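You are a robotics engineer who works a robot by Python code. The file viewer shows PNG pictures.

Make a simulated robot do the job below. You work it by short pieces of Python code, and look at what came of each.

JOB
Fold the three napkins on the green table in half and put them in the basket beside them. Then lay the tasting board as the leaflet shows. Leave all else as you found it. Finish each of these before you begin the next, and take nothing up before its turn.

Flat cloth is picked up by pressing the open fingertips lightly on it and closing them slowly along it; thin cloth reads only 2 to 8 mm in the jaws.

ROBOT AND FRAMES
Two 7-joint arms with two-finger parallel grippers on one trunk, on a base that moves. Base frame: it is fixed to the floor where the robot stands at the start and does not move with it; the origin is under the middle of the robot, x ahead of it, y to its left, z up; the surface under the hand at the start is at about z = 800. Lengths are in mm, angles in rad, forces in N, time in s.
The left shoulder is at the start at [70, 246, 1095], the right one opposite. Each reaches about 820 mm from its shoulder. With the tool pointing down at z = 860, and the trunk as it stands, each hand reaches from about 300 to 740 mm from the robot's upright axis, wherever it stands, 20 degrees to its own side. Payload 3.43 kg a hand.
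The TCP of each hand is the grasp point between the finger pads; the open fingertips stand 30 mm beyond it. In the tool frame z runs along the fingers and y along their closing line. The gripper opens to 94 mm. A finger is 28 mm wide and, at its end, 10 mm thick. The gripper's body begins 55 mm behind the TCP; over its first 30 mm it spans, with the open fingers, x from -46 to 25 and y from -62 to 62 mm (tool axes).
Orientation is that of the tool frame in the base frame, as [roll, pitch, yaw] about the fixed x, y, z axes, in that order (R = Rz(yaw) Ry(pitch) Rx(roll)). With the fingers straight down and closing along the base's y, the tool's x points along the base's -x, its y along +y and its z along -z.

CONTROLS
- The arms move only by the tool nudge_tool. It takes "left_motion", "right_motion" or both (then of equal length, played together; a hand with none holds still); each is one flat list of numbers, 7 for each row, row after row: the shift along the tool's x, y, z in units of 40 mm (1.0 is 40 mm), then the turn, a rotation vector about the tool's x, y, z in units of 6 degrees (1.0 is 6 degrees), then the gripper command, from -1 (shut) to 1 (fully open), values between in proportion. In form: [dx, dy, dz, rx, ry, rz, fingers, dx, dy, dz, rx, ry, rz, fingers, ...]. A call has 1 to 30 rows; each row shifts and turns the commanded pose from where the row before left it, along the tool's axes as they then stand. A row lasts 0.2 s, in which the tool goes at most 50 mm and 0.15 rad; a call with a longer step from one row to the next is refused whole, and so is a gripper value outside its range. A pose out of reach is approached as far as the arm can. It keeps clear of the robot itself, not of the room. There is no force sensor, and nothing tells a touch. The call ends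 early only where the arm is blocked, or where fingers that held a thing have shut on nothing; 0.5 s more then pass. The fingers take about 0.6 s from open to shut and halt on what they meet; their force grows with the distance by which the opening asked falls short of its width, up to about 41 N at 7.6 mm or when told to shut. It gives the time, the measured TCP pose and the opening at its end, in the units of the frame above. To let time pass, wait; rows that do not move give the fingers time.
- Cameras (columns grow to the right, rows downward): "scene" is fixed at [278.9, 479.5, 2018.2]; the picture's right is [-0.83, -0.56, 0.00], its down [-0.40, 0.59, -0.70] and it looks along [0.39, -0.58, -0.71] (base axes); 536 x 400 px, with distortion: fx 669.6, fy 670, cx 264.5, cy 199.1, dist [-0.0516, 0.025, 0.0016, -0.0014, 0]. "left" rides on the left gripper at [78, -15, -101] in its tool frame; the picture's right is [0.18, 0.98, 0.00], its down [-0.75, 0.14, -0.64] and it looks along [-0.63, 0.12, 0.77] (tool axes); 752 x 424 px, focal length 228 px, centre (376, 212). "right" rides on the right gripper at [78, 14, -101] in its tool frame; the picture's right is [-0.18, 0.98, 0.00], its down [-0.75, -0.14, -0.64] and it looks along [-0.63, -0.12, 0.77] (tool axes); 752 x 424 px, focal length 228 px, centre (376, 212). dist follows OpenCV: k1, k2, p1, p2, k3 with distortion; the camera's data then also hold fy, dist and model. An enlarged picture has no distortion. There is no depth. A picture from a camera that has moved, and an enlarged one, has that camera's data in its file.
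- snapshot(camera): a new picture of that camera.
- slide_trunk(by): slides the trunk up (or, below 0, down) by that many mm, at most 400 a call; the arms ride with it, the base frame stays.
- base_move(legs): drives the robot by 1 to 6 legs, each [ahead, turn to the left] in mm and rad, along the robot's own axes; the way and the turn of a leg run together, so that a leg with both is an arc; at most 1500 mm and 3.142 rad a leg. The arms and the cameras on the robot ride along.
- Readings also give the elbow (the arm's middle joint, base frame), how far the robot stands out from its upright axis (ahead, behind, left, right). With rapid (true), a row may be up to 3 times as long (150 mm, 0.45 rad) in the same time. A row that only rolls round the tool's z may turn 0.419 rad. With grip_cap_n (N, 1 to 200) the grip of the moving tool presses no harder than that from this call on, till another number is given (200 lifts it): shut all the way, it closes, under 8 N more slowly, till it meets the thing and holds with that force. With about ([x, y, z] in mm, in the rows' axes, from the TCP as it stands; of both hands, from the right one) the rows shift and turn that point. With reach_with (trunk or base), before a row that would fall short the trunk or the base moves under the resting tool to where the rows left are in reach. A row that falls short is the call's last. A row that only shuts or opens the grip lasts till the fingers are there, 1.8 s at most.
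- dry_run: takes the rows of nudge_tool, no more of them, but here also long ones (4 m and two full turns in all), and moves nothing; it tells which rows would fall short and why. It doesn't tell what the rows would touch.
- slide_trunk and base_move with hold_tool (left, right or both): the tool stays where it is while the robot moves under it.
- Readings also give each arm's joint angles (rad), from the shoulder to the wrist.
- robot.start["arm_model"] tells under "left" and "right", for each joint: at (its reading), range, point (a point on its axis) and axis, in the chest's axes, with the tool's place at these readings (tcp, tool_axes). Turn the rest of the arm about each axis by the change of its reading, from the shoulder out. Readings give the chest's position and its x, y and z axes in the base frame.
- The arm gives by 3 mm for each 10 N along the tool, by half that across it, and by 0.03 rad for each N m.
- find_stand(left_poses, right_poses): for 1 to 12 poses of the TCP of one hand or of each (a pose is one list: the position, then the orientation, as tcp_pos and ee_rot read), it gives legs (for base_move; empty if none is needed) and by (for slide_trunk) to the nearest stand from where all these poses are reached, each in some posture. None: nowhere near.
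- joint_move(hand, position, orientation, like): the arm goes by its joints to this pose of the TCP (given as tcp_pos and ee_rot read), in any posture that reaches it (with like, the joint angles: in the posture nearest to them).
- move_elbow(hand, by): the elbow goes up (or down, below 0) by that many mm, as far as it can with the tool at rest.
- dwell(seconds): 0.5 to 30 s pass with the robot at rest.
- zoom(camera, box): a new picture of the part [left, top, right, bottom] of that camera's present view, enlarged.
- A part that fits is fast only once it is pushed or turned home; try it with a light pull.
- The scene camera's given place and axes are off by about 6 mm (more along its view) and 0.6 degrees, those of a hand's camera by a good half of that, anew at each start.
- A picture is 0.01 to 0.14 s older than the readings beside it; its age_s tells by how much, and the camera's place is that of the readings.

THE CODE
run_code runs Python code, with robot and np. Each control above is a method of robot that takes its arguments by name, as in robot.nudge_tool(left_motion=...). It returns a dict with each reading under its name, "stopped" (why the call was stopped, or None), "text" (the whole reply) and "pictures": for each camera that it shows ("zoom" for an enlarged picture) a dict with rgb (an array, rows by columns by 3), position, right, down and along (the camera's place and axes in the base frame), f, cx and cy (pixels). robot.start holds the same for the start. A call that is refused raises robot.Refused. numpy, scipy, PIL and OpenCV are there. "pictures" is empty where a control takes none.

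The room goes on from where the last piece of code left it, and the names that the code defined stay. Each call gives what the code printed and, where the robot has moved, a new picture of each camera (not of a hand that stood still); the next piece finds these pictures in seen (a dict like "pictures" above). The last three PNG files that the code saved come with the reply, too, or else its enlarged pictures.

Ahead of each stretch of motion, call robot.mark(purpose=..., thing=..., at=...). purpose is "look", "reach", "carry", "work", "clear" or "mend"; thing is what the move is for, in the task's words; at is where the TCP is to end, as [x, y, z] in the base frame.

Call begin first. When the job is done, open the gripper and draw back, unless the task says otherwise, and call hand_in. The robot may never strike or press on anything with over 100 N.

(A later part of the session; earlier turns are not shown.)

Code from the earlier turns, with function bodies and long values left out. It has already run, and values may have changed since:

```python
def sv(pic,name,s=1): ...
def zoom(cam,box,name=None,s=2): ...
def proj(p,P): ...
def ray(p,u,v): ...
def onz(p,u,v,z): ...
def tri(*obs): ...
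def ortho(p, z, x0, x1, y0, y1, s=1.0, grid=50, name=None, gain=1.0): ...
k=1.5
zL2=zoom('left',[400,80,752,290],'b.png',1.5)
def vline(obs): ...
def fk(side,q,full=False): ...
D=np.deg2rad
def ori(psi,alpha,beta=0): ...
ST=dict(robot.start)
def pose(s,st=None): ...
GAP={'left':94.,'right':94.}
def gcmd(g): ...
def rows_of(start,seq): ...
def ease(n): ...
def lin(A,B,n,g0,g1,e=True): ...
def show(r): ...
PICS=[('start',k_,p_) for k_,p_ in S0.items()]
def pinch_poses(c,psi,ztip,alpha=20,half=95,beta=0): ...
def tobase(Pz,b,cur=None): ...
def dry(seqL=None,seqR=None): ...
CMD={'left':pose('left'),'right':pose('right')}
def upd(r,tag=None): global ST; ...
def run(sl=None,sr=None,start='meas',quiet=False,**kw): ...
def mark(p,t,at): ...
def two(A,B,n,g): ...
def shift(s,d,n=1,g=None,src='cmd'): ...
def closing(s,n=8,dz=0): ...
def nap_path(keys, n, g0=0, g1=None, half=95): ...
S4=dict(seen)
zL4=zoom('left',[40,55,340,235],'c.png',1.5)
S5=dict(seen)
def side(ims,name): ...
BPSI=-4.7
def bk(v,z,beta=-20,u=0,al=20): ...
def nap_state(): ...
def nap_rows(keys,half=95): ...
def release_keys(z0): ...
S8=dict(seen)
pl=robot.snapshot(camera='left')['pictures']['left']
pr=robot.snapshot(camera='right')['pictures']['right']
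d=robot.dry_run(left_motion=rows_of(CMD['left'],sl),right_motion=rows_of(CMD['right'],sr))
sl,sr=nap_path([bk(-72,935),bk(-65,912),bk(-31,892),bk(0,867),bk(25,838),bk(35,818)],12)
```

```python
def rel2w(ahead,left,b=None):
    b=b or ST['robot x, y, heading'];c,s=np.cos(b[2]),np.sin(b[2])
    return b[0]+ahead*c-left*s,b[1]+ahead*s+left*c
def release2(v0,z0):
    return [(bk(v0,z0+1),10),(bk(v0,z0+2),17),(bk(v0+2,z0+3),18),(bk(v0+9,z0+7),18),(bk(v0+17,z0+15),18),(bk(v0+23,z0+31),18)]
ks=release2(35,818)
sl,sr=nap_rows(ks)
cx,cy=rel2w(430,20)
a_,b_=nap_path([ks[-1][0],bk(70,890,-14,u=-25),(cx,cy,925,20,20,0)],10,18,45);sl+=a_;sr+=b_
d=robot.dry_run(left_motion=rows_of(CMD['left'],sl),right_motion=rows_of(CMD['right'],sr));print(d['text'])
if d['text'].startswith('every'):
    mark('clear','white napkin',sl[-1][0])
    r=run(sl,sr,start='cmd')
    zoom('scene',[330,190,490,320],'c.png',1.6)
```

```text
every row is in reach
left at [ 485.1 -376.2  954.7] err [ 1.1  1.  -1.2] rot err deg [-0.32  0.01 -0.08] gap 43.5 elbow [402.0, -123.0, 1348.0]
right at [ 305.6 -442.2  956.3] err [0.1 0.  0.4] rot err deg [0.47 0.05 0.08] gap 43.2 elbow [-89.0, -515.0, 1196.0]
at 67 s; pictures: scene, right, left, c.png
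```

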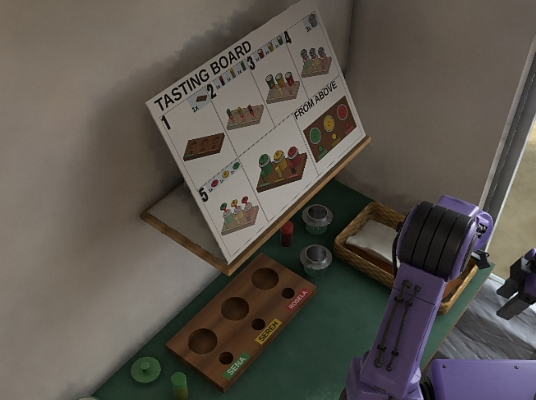

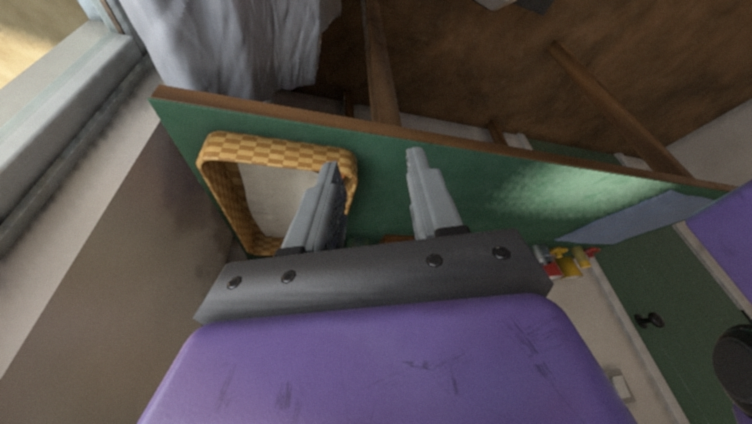

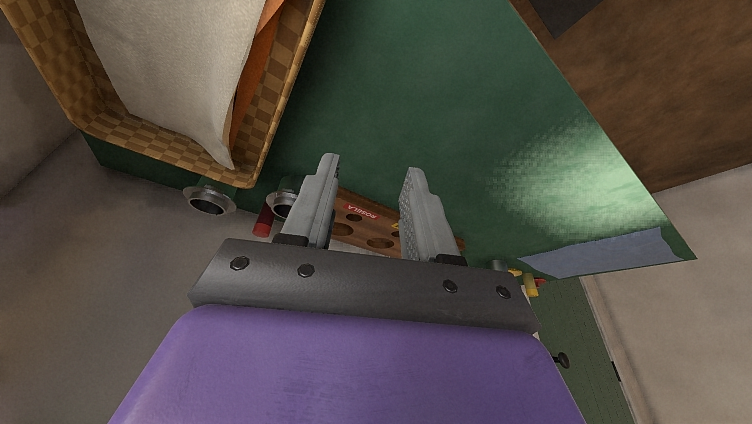

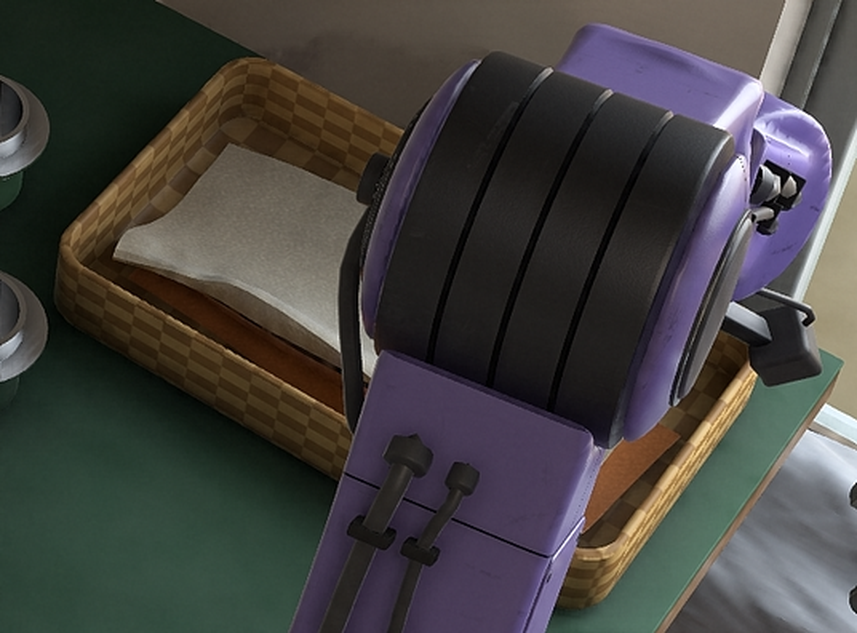

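```python
for k_,p_ in seen.items(): PICS.append(('s10',k_,p_))
mark('reach','blue napkin',pinch_poses((594,300),84,801)[0][0])
r=robot.base_move(legs=[[0,1.15]]);upd(r);show(r)
```

```text
left [572.8, 121.1, 956.0] [-3.14, 0.349, -1.646] gap 43.5 elbow [319.0, 166.0, 1345.0] q [2.728, -0.143, 0.433, 1.918, -0.187, -1.072, 2.398]
right [559.3, -67.6, 956.9] [3.135, 0.353, -1.644] gap 43.2 elbow [482.0, -430.0, 1202.0] q [2.101, 0.742, 1.162, 2.142, -0.909, -1.189, 0.26]
t 70.9 base [144.1, -55.3, 0.163] chest [146.9, -81.0, 1097.0] [0.0035, -0.0218, 0.9998] out [500.0, 270.0, 310.0, 520.0] stopped None
at 71 s; pictures: scene, right, left
```

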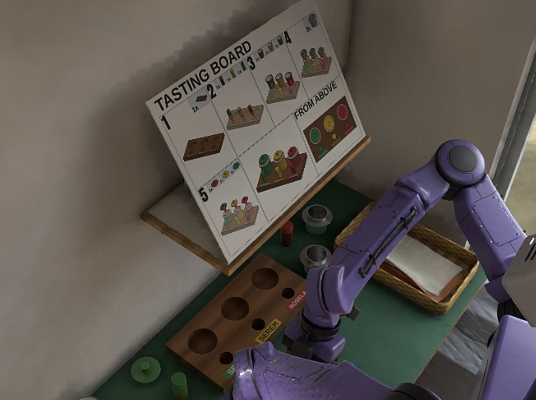

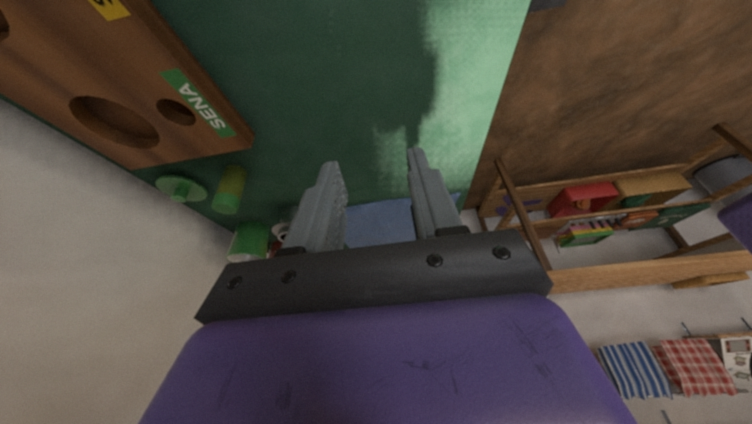

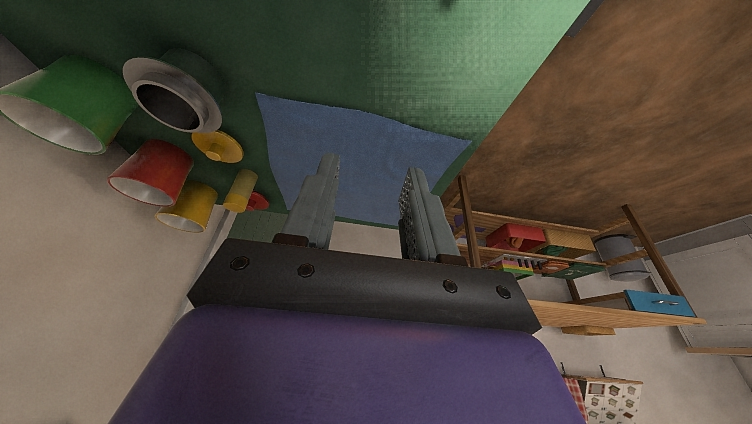

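```python
S11=dict(seen)
for k_,p_ in seen.items(): PICS.append(('s11',k_,p_))
zL11=zoom('left',[0,35,370,245]);zR11=zoom('right',[40,50,370,270])
print('near-right',tri((zL2,377/k,120/k),(S11['left'],473,141),(S4['left'],443,124)))
print('far-right',tri((zL2,114/k,530/k),(S11['left'],256,93),(zL4,785/k,153/k)))
print('near-left',tri((zL2,860/k,278/k),(S5['left'],663,219),(S4['left'],414,208)),onz(zL2,860/k,278/k,802))
print('far-left',tri((zL4,932/k,524/k),(S5['left'],562,269)),onz(zL4,932/k,524/k,802))
```

```text
near-right (array([458.81694919, 191.23677313, 804.92496654]), [3.4, 2.3, 1.2])
far-right (array([701.29370288, 162.4382333 , 809.48438939]), [3.2, 1.9, 1.3])
near-left (array([473.59035171, 515.04566065, 722.3670095 ]), [33.6, 35.7, 29.2]) [481.04925731 434.10059611 802.        ]
far-left (array([733.73947214, 423.37876349, 800.70485006]), [0.5, 0.5]) [733.35224939 421.48899467 802.        ]
at 71 s; pictures: 096_zoom.png, 097_zoom.png
```

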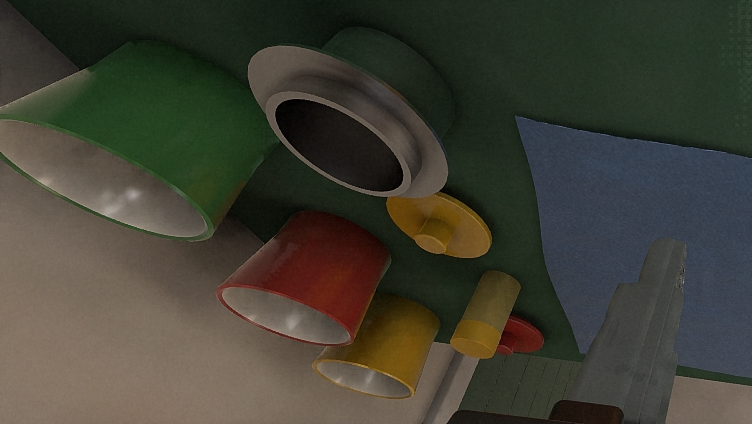

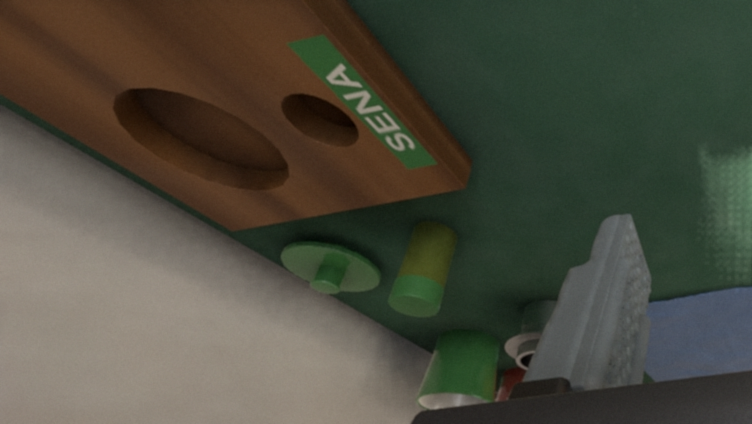

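```python
ns,sp=nap_state();print(ns,sp)
sl,sr=nap_path([(*ns,20,0),(588,250,885,84.5,20,0),(593.5,301,812,84.5,20,0)],11,45,58)
a_,b_=nap_rows([((593.5,301,804,84.5,20,0),58),((593.5,301,800.3,84.5,20,0),58)]);sl+=a_;sr+=b_
d=robot.dry_run(left_motion=rows_of(pose('left'),sl),right_motion=rows_of(pose('right'),sr));print(d['text'])
if d['text'].startswith('every'):
    mark('reach','blue napkin',sl[-1][0])
    r=run(sl,sr)
```

```text
(np.float64(566.1829199468788), np.float64(29.550478850000033), np.float64(925.5288091619625), np.float64(85.83189700374554)) 189.06063572798212
every row is in reach
left at [600.5 393.  833.6] err [-1.8  0.2  2.4] rot err deg [ 0.22 -0.11 -0.22] gap 58.3 elbow [386.0, 303.0, 1263.0]
right at [582.  204.1 834.1] err [-2.1  0.4  2.9] rot err deg [-0.01 -0.02 -0.13] gap 58.3 elbow [506.0, -150.0, 1113.0]
at 74 s; pictures: scene, right, left
```

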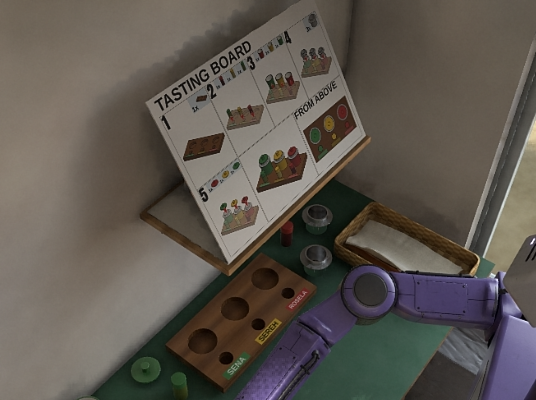

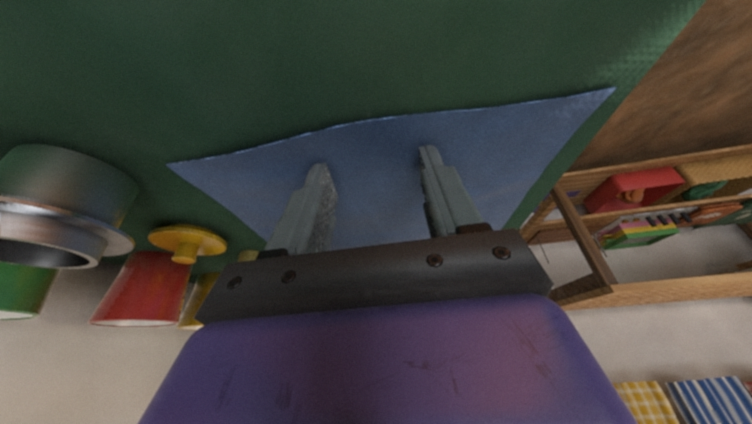

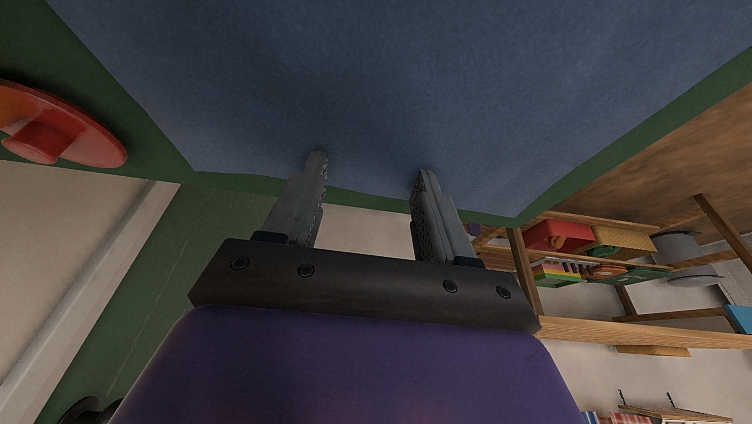

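```python
S12=dict(seen)
for k_,p_ in seen.items(): PICS.append(('s12',k_,p_))
zL12=zoom('left',[0,65,200,180]);zR12=zoom('right',[0,135,340,335])
print([onz(S12['right'],*q,802.5).round() for q in [(167,164),(616,87)]],[onz(S12['left'],*q,802.5).round() for q in [(193,170),(516,218)]])
mark('work','blue napkin',CMD['left'][0])
r=run(closing('left',10,-1.0),closing('right',10,-1.0),start='cmd')
pl=robot.snapshot(camera='left')['pictures']['left'];pr=robot.snapshot(camera='right')['pictures']['right']
side([ortho(p,802.5,430,770,130,470,2,gain=1.6) for p in (pl,pr)],'a.png')
```

```text
[array([696., 164., 802.]), array([457., 192., 802.])] [array([733., 419., 802.]), array([481., 442., 802.])]
left at [598.8 392.7 833.5] err [-3.5 -0.1  3.3] rot err deg [ 0.    0.09 -0.38] gap 5.8 elbow [385.0, 304.0, 1263.0]
right at [580.9 204.8 834.2] err [-3.2  1.1  4. ] rot err deg [ 0.21 -0.21  0.15] gap 2.3 elbow [506.0, -150.0, 1113.0]
at 83 s; pictures: scene, right, left, a.png
```

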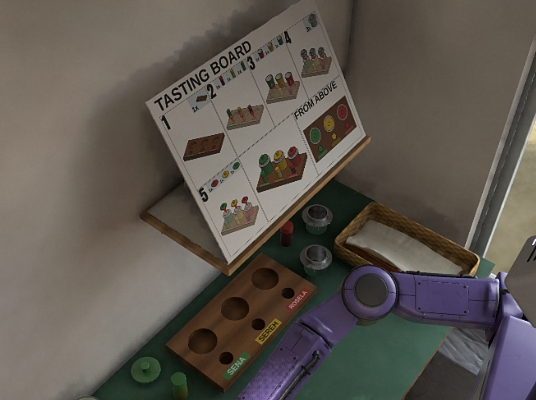

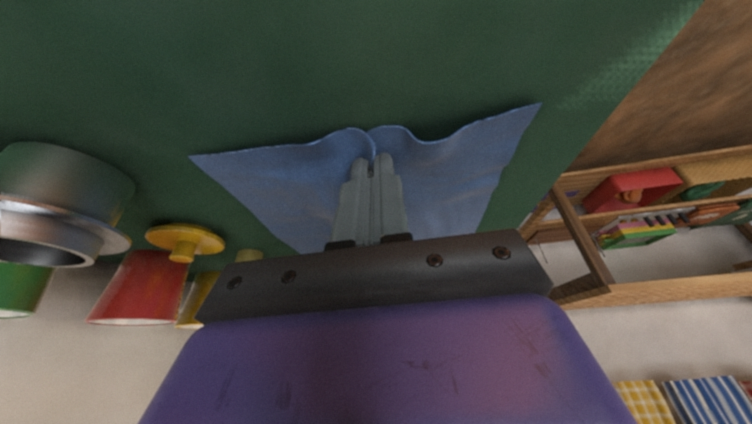

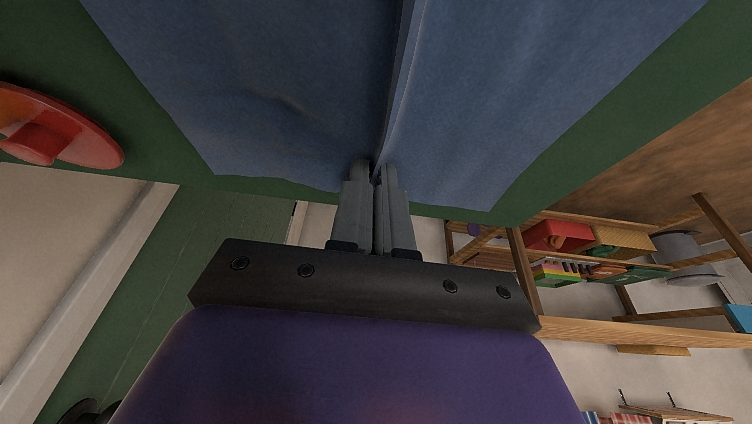

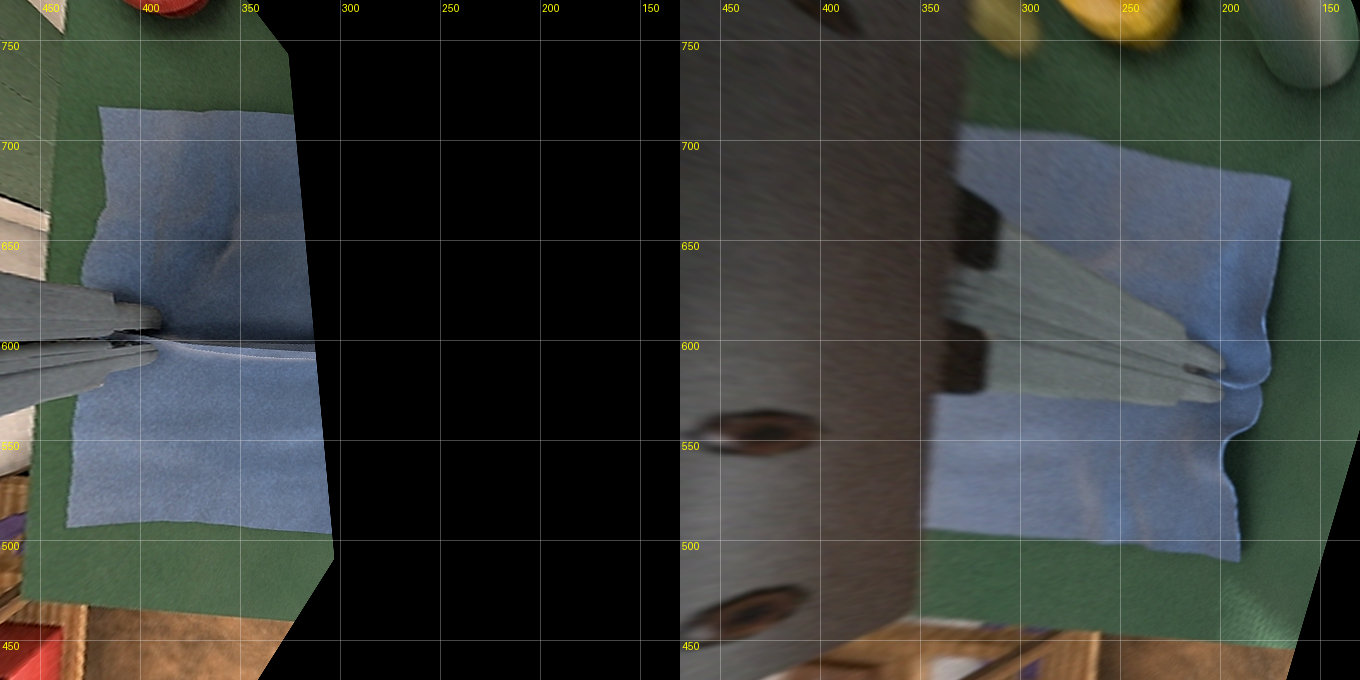

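```python
cx,cy=rel2w(425,25)
sl,sr=nap_path([(593.5,301,799.3,84.5,20,0),(590,298,890,84.5,20,0),(575,200,962,85,20,0),(cx,cy,970,86,20,0)],15)
d=robot.dry_run(left_motion=rows_of(CMD['left'],sl),right_motion=rows_of(CMD['right'],sr));print(d['text'])
if d['text'].startswith('every'):
    mark('work','blue napkin',sl[-1][0])
    r=run(sl,sr,start='cmd');show(r)
```

```text
every row is in reach
left at [566.2 132.3 999.6] err [ 0.4  1.9 -1.3] rot err deg [-0.11  0.09 -0.05] gap 2.0 elbow [291.0, 175.0, 1361.0]
right at [ 553.8  -56.  1000.4] err [ 1.2  3.2 -0.5] rot err deg [ 0.1  -0.2   0.02] gap 1.7 elbow [480.0, -424.0, 1214.0]
left [566.2, 132.3, 999.6] [3.14, 0.347, -1.642] gap 2.0 elbow [291.0, 175.0, 1361.0] q [2.834, -0.098, 0.421, 1.929, -0.106, -1.178, 2.349]
right [553.8, -56.0, 1000.4] [-3.138, 0.351, -1.639] gap 1.7 elbow [480.0, -424.0, 1214.0] q [2.135, 0.716, 1.264, 2.11, -0.801, -1.297, 0.316]
t 87.5 base [144.1, -55.3, 0.163] chest [147.0, -80.6, 1097.4] [0.0036, -0.0214, 0.9998] out [500.0, 270.0, 310.0, 510.0] stopped None
at 88 s; pictures: scene, right, left
```

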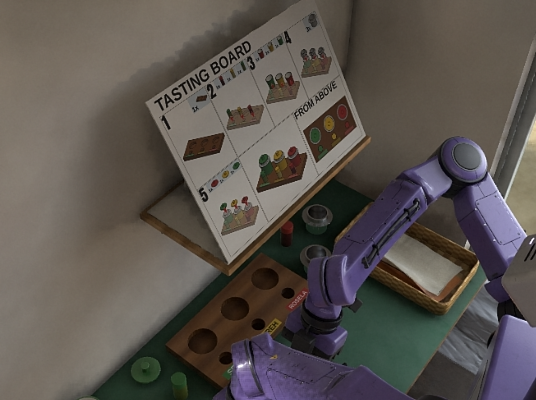

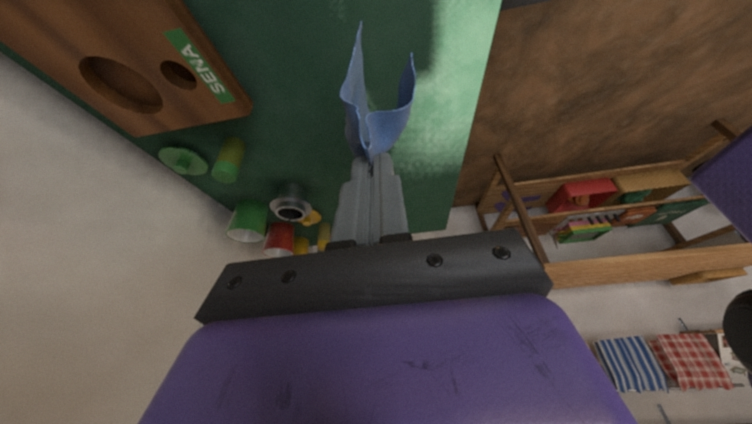

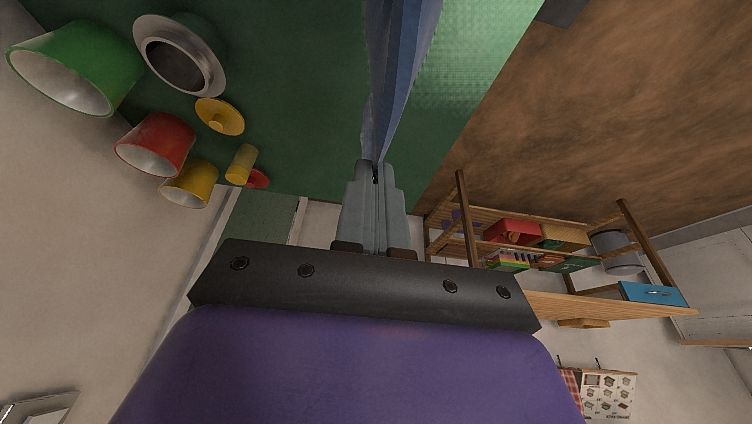

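```python
S13=dict(seen)
for k_,p_ in seen.items(): PICS.append(('s13',k_,p_))
zL13=zoom('left',[0,5,360,215]);zR13=zoom('right',[60,20,360,270])
zL13b=zoom('left',[150,85,290,215]);zL13c=zoom('left',[0,5,240,130])
mark('carry','blue napkin',pinch_poses(bk(32,826)[:2],BPSI,826,beta=-20)[0][0])
r=robot.base_move(legs=[[0,-1.16]]);upd(r);show(r)
ns,sp=nap_state();print(ns,sp)
sl,sr=nap_path([(*ns,20,0),bk(-55,965,-16,u=-28),bk(-74,938)],13)
d=robot.dry_run(left_motion=rows_of(pose('left'),sl),right_motion=rows_of(pose('right'),sr));print(d['text'])
if d['text'].startswith('every'):
    r=run(sl,sr)
    zoom('scene',[360,170,520,300],'c.png',1.6)
```

```text
left [489.8, -369.4, 998.8] [3.136, 0.347, -2.806] gap 2.0 elbow [398.0, -96.0, 1363.0] q [2.875, -0.138, 0.473, 1.934, -0.07, -1.211, 2.393]
right [312.0, -433.9, 999.7] [-3.14, 0.351, -2.796] gap 2.0 elbow [-85.0, -510.0, 1209.0] q [2.155, 0.815, 1.26, 2.19, -0.808, -1.299, 0.304]
t 91.6 base [144.4, -58.6, -0.995] chest [151.3, -70.4, 1097.5] [0.007, -0.0125, 0.9999] out [500.0, 270.0, 310.0, 510.0] stopped None
(np.float64(403.46381691786166), np.float64(-400.67738956988336), np.float64(968.3231799843568), np.float64(19.996415991826183)) 189.01818610176974
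every row is in reach
left at [ 646.6 -603.6  967.5] err [-0.1  1.2  0.4] rot err deg [ 0.16  0.08 -0.02] gap 2.0 elbow [504.0, -210.0, 1235.0]
right at [ 455.2 -587.7  967.2] err [-2.2  1.5  0.1] rot err deg [-0.11 -0.05 -0.05] gap 2.0 elbow [60.0, -500.0, 1216.0]
at 96 s; pictures: scene, right, left, c.png
```

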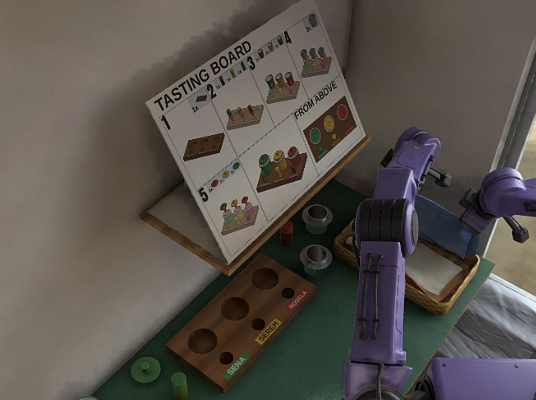

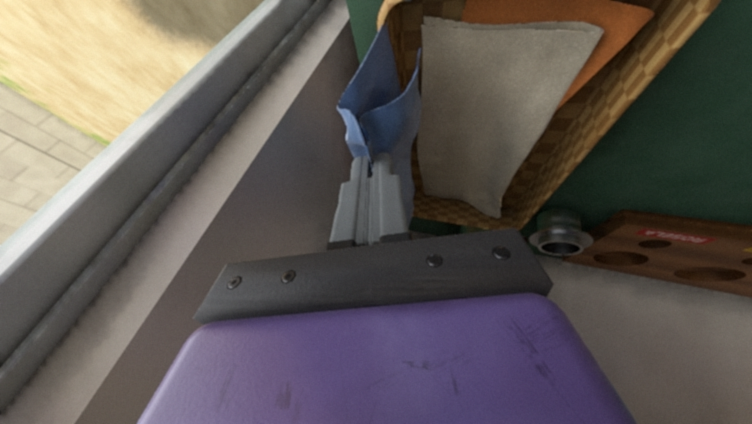

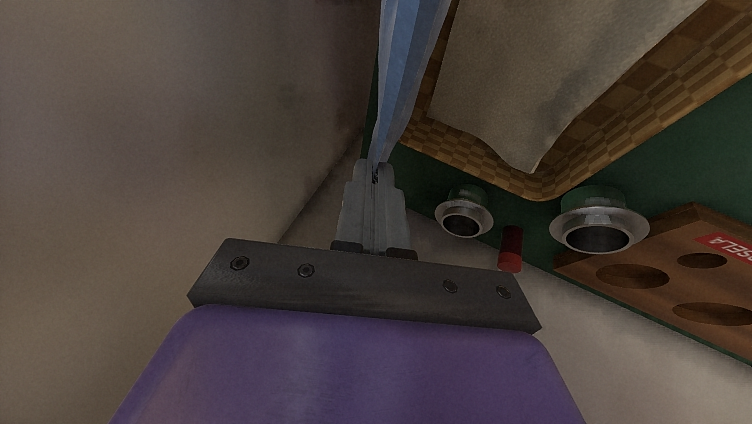

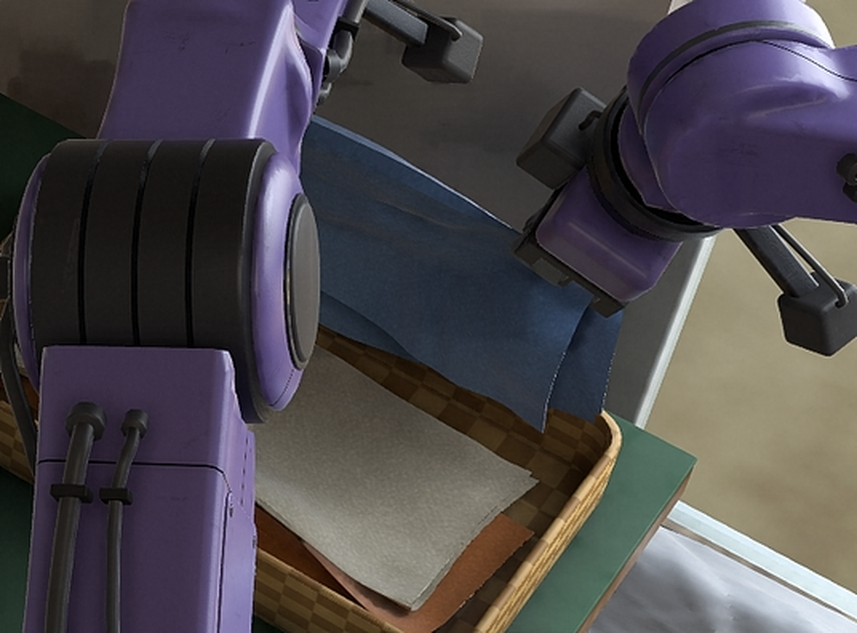

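```python
for k_,p_ in seen.items(): PICS.append(('s14',k_,p_))
sl,sr=nap_path([bk(-74,938),bk(-67,911),bk(-33,892),bk(-2,868),bk(22,842),bk(32,822)],12)
r=run(sl,sr,start='cmd')
zoom('scene',[330,190,490,320],'c.png',1.6)
```

```text
left at [ 656.2 -497.7  852.1] err [0.8 1.4 1. ] rot err deg [ 0.05  0.07 -0.05] gap 2.0 elbow [500.0, -196.0, 1259.0]
right at [ 464. -481.  852.] err [-2.1  2.6  0.9] rot err deg [-0.11 -0.05  0.06] gap 2.0 elbow [118.0, -483.0, 1193.0]
at 99 s; pictures: scene, right, left, c.png
```

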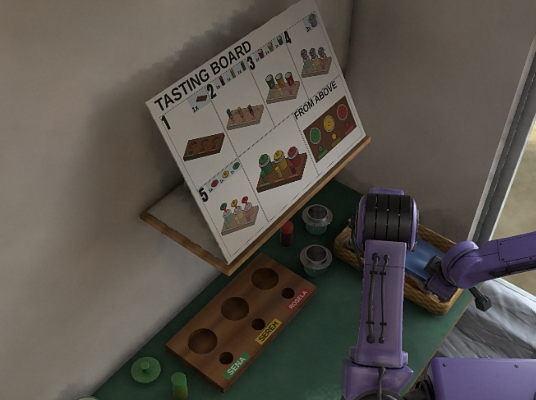

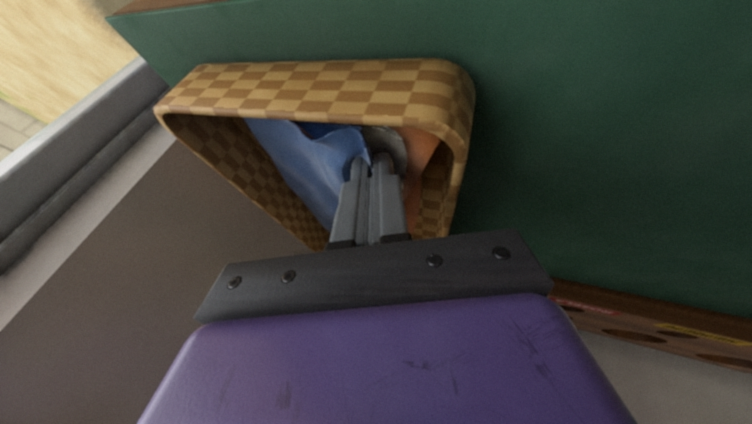

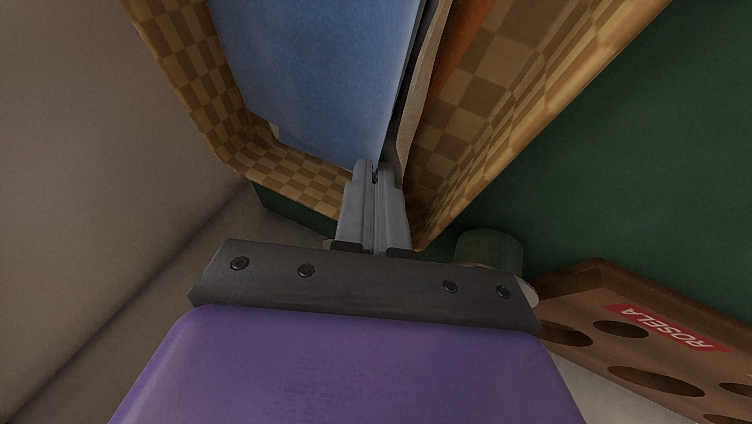

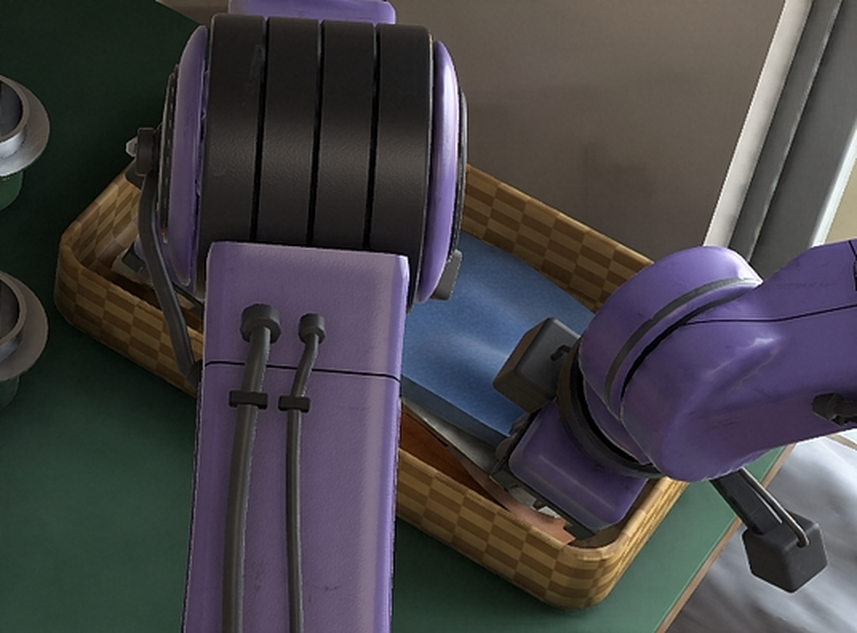

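```python
ks=release2(32,822)
sl,sr=nap_rows(ks+[(bk(63,880,-16,u=-8),22),(bk(70,903,-12,u=-20),27),(bk(73,913,-10,u=-27),30)])
mark('clear','blue napkin',sl[-1][0])
r=run(sl,sr,start='cmd')
S15={c:robot.snapshot(camera=c)['pictures'][c] for c in ('left','right','scene')}
for k_,p_ in S15.items(): PICS.append(('s15',k_,p_))
zoom('left',[170,0,450,170],'a.png',1.4);zoom('right',[170,20,470,240],'b.png',1.4)
side([ortho(S15[c],818,370,800,-720,-380,1.5,gain=1.4) for c in ('left','right','scene')],'c.png')
```

```text
left at [ 629.9 -458.7  944.1] err [-1.6  2.5  0.6] rot err deg [ 0.1  -0.03 -0.  ] gap 29.6 elbow [491.0, -142.0, 1316.0]
right at [ 439.2 -443.4  943.5] err [-2.9  2.3  0. ] rot err deg [-0.06  0.2   0.05] gap 29.6 elbow [66.0, -489.0, 1232.0]
at 103 s; pictures: scene, right, left, a.png, b.png, c.png
```

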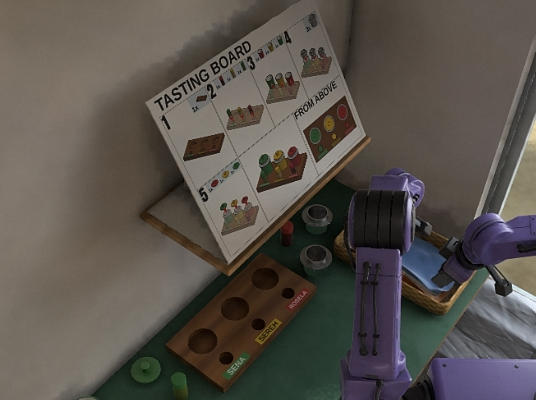

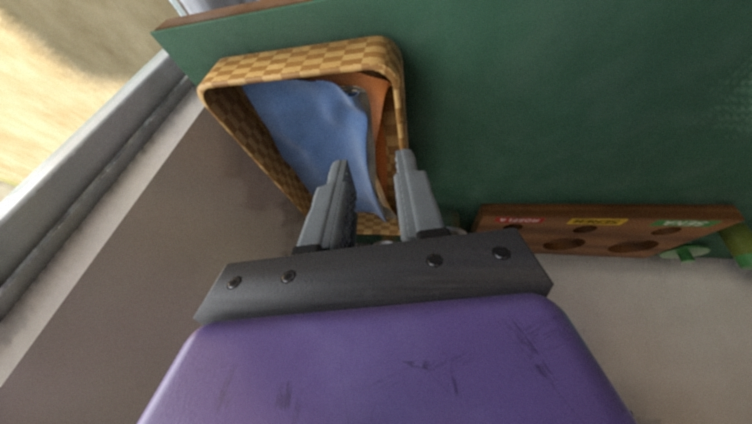

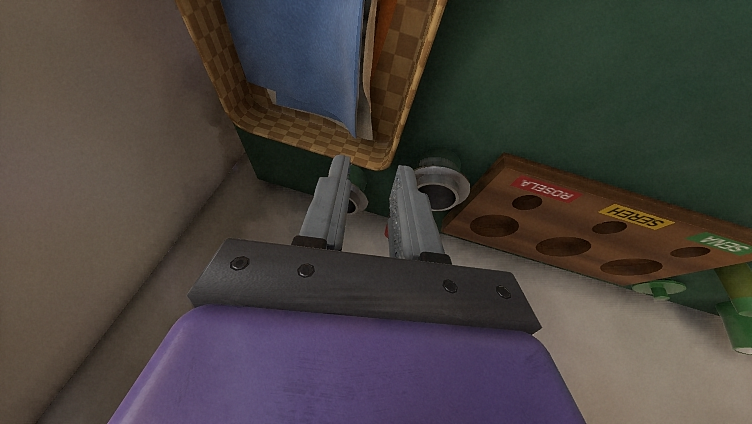

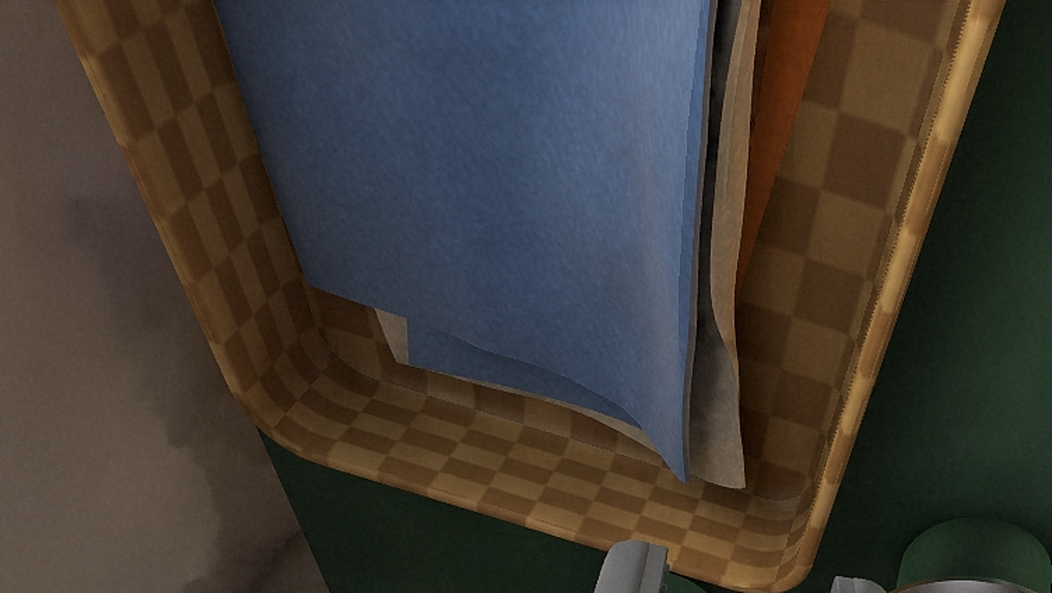

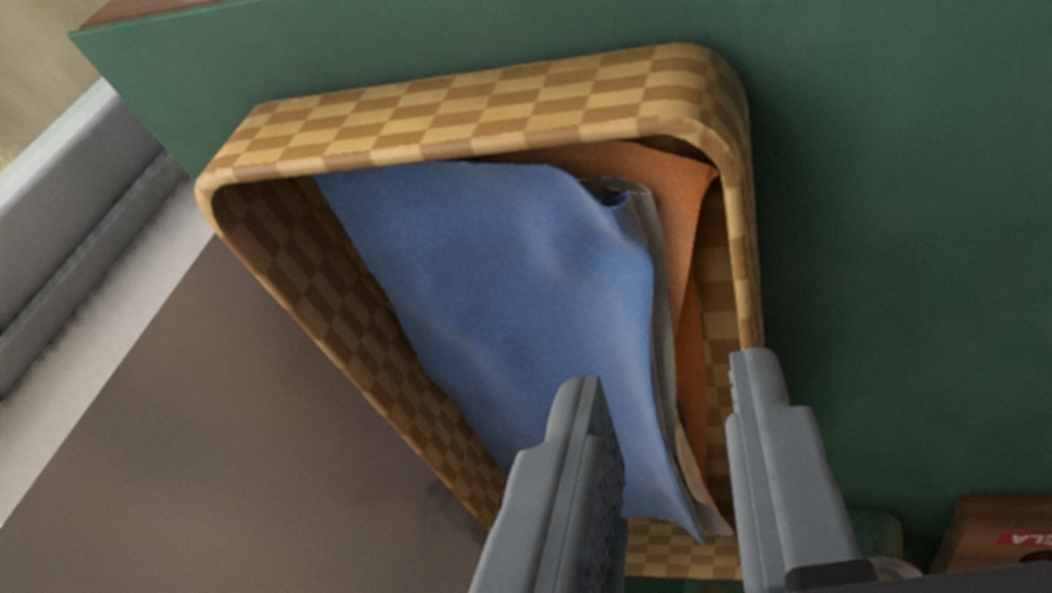

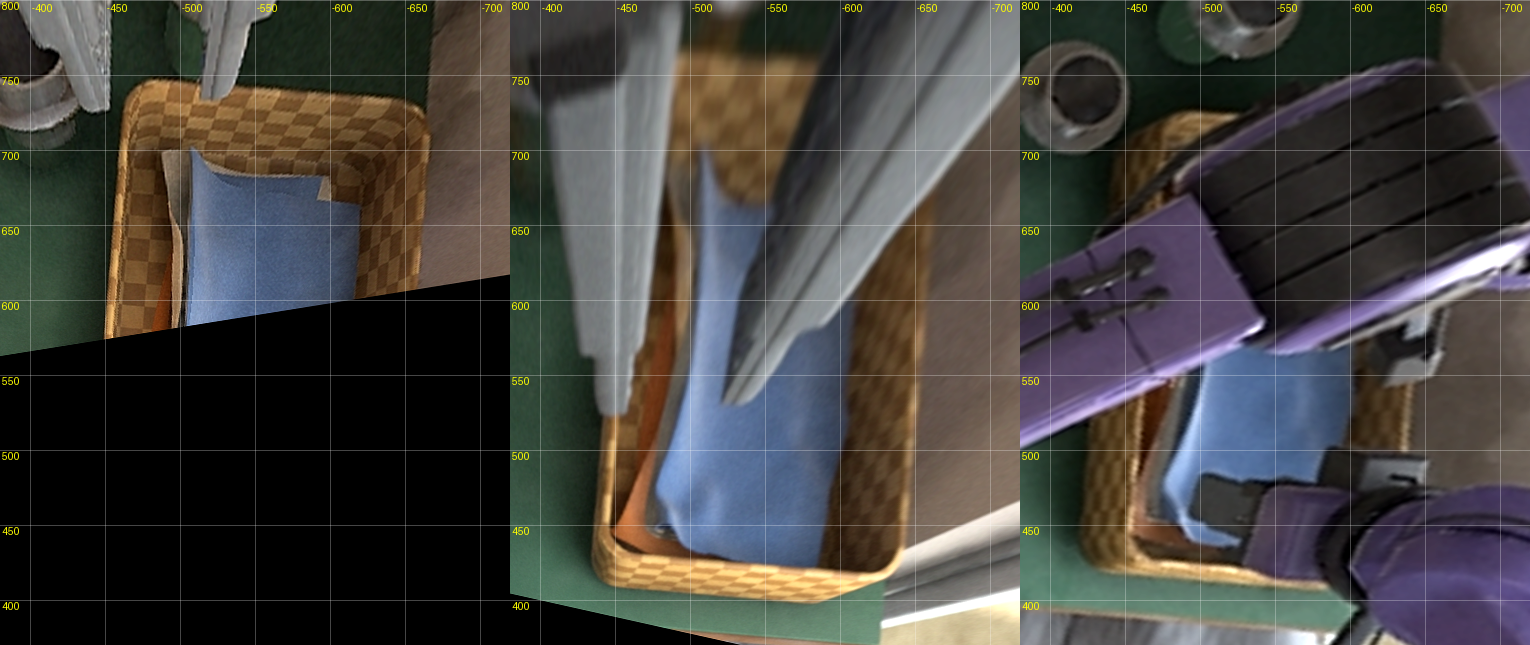

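```python
sl,sr=nap_path([bk(73,913,-10,u=-27),bk(15,875,-4,u=-12),bk(-10,826,0,u=-8)],7,30,14)
a_,b_=nap_rows([(bk(-10,820,0,u=-8),14),(bk(-10,816,0,u=-8),14)]);sl+=a_;sr+=b_
d=robot.dry_run(left_motion=rows_of(pose('left'),sl),right_motion=rows_of(pose('right'),sr));print(d['text'])
if d['text'].startswith('every'):
    mark('mend','blue napkin',sl[-1][0])
    r=run(sl,sr)
```

```text
every row is in reach
left at [ 642.6 -551.7  847.3] err [-0.6 -0.8  0.4] rot err deg [ 0.18 -0.13  0.1 ] gap 13.6 elbow [496.0, -240.0, 1176.0]
right at [ 454.4 -535.9  846.8] err [ 0.6 -0.6 -0.1] rot err deg [ 0.08 -0.12 -0.29] gap 13.6 elbow [65.0, -522.0, 1141.0]
at 105 s; pictures: scene, right, left
```

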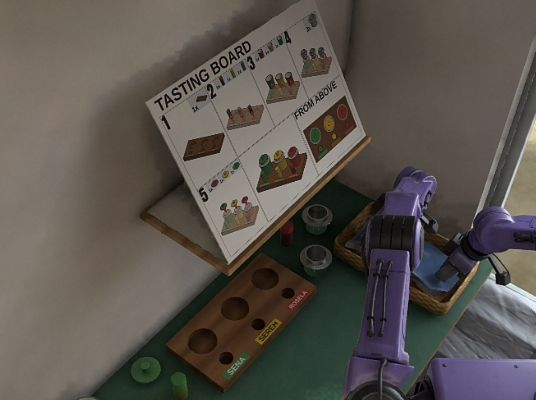

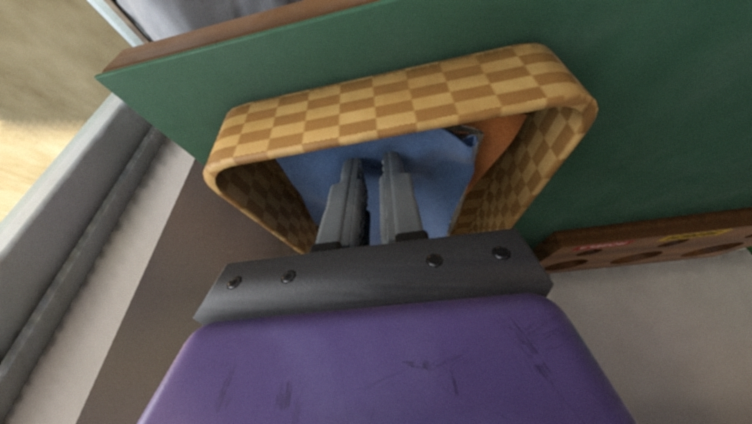

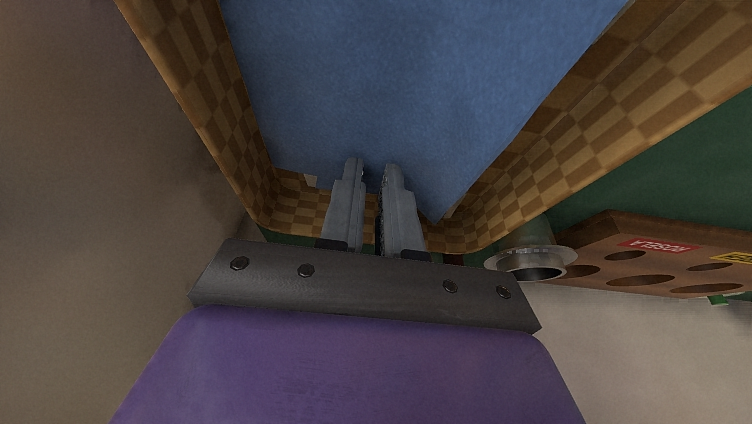

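```python
sl,sr=nap_rows([(bk(-10,813.5,0,u=-8),14),(bk(-9,812,0,u=-7.5),14),(bk(-5,812,0,u=-5.5),14),(bk(-1,812,0,u=-3.5),14)])
r=run(sl,sr,start='cmd')
p=zoom('left',[230,110,470,245],'a.png',1.4)
ortho(p,813,620,720,-650,-480,5,grid=10,gain=1.6,name='b.png');
```

```text
left at [ 648.9 -543.2  842.9] err [ 0.5 -0.9 -0. ] rot err deg [ 0.18 -0.13  0.1 ] gap 13.6 elbow [500.0, -237.0, 1181.0]
right at [ 459.8 -526.7  843.3] err [0.8 0.  0.4] rot err deg [ 0.01 -0.11 -0.2 ] gap 13.6 elbow [72.0, -519.0, 1142.0]
at 107 s; pictures: scene, right, left, a.png, b.png
```

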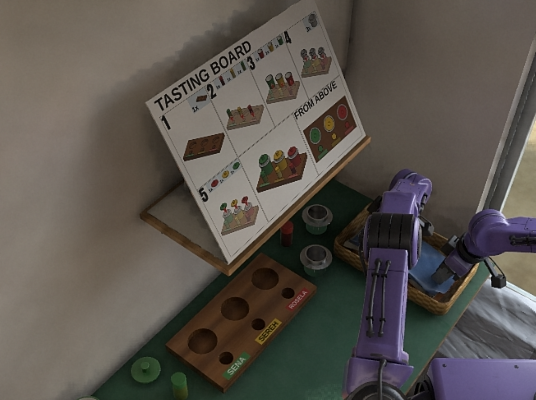

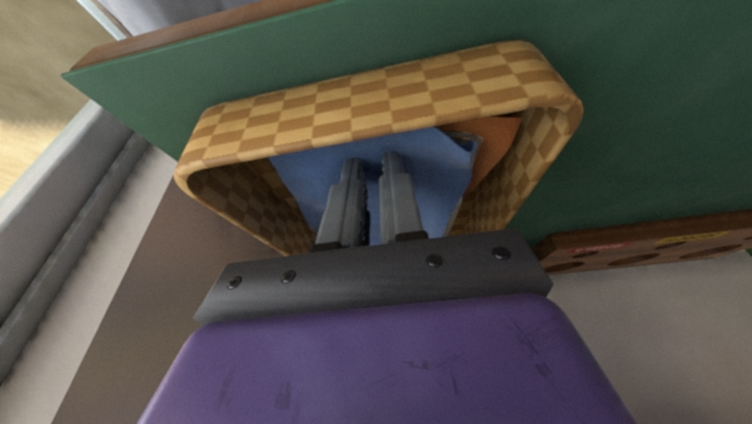

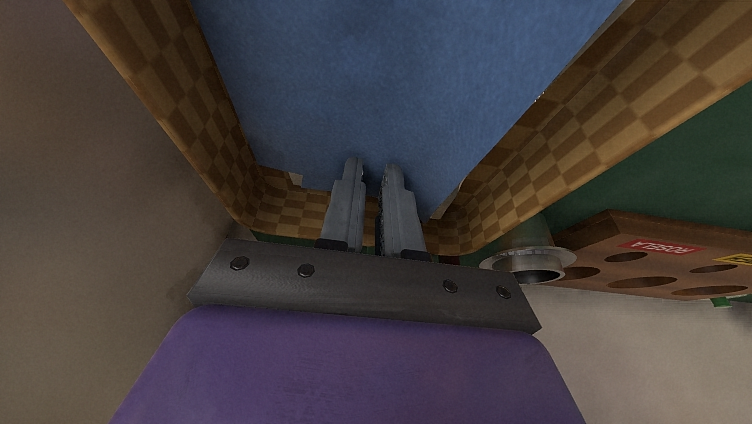

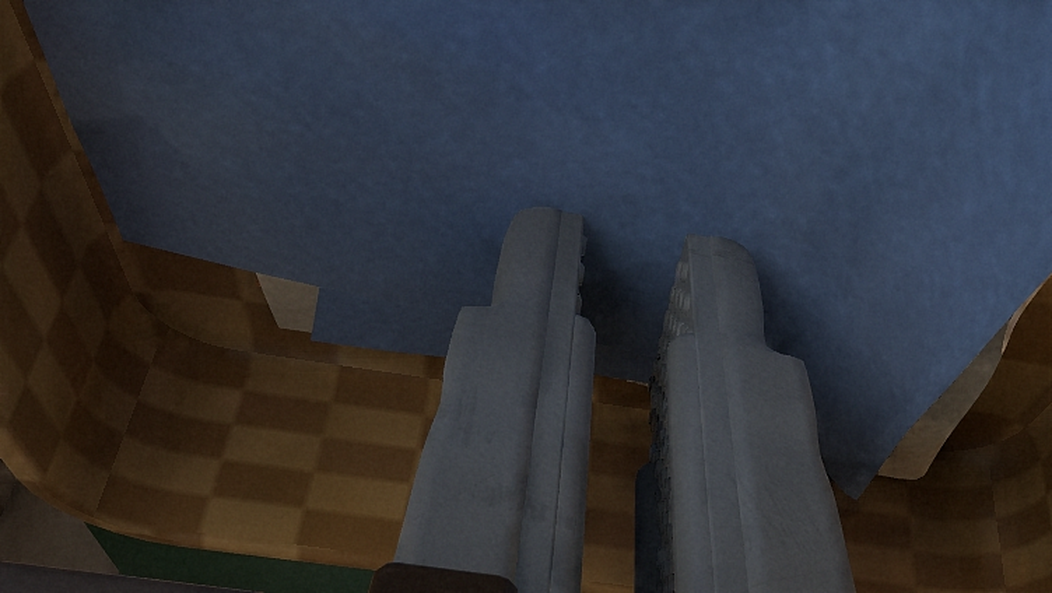

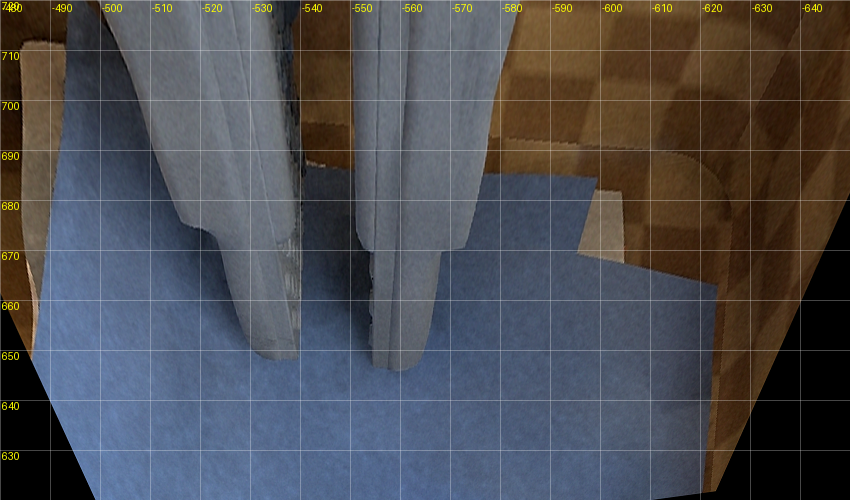

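```python
ub=np.array([np.cos(D(BPSI)),np.sin(D(BPSI)),0]);vb=np.array([-ub[1],ub[0],0])
def offs(s,lst,g=None):
    P,R=CMD[s];return [(P+ub*u+vb*v+[0,0,z],R,GAP[s] if g is None else g) for u,v,z in lst]
sl=offs('left',[(0,0,-2),(0.5,1,-3),(2.5,4.5,-3),(5,8,-3),(7,12,-3)]);sr=offs('right',[(0,0,-0.5),(0.5,1,-1),(2,2.5,-1),(4,4,-1),(5,6,-1)])
r=run(sl,sr,start='cmd')
p=zoom('left',[230,110,470,245],'a.png',1.4)
ortho(p,813,620,720,-650,-480,5,grid=10,gain=1.6,name='b.png');
```

```text
left at [ 656.  -531.6  841.1] err [-0.3 -0.7  1.2] rot err deg [ 0.08 -0.12  0.06] gap 13.6 elbow [504.0, -232.0, 1189.0]
right at [ 464.3 -521.8  842.5] err [-0.2 -0.7  0.6] rot err deg [ 0.01 -0.11 -0.2 ] gap 13.6 elbow [77.0, -517.0, 1142.0]
at 109 s; pictures: scene, right, left, a.png, b.png
```

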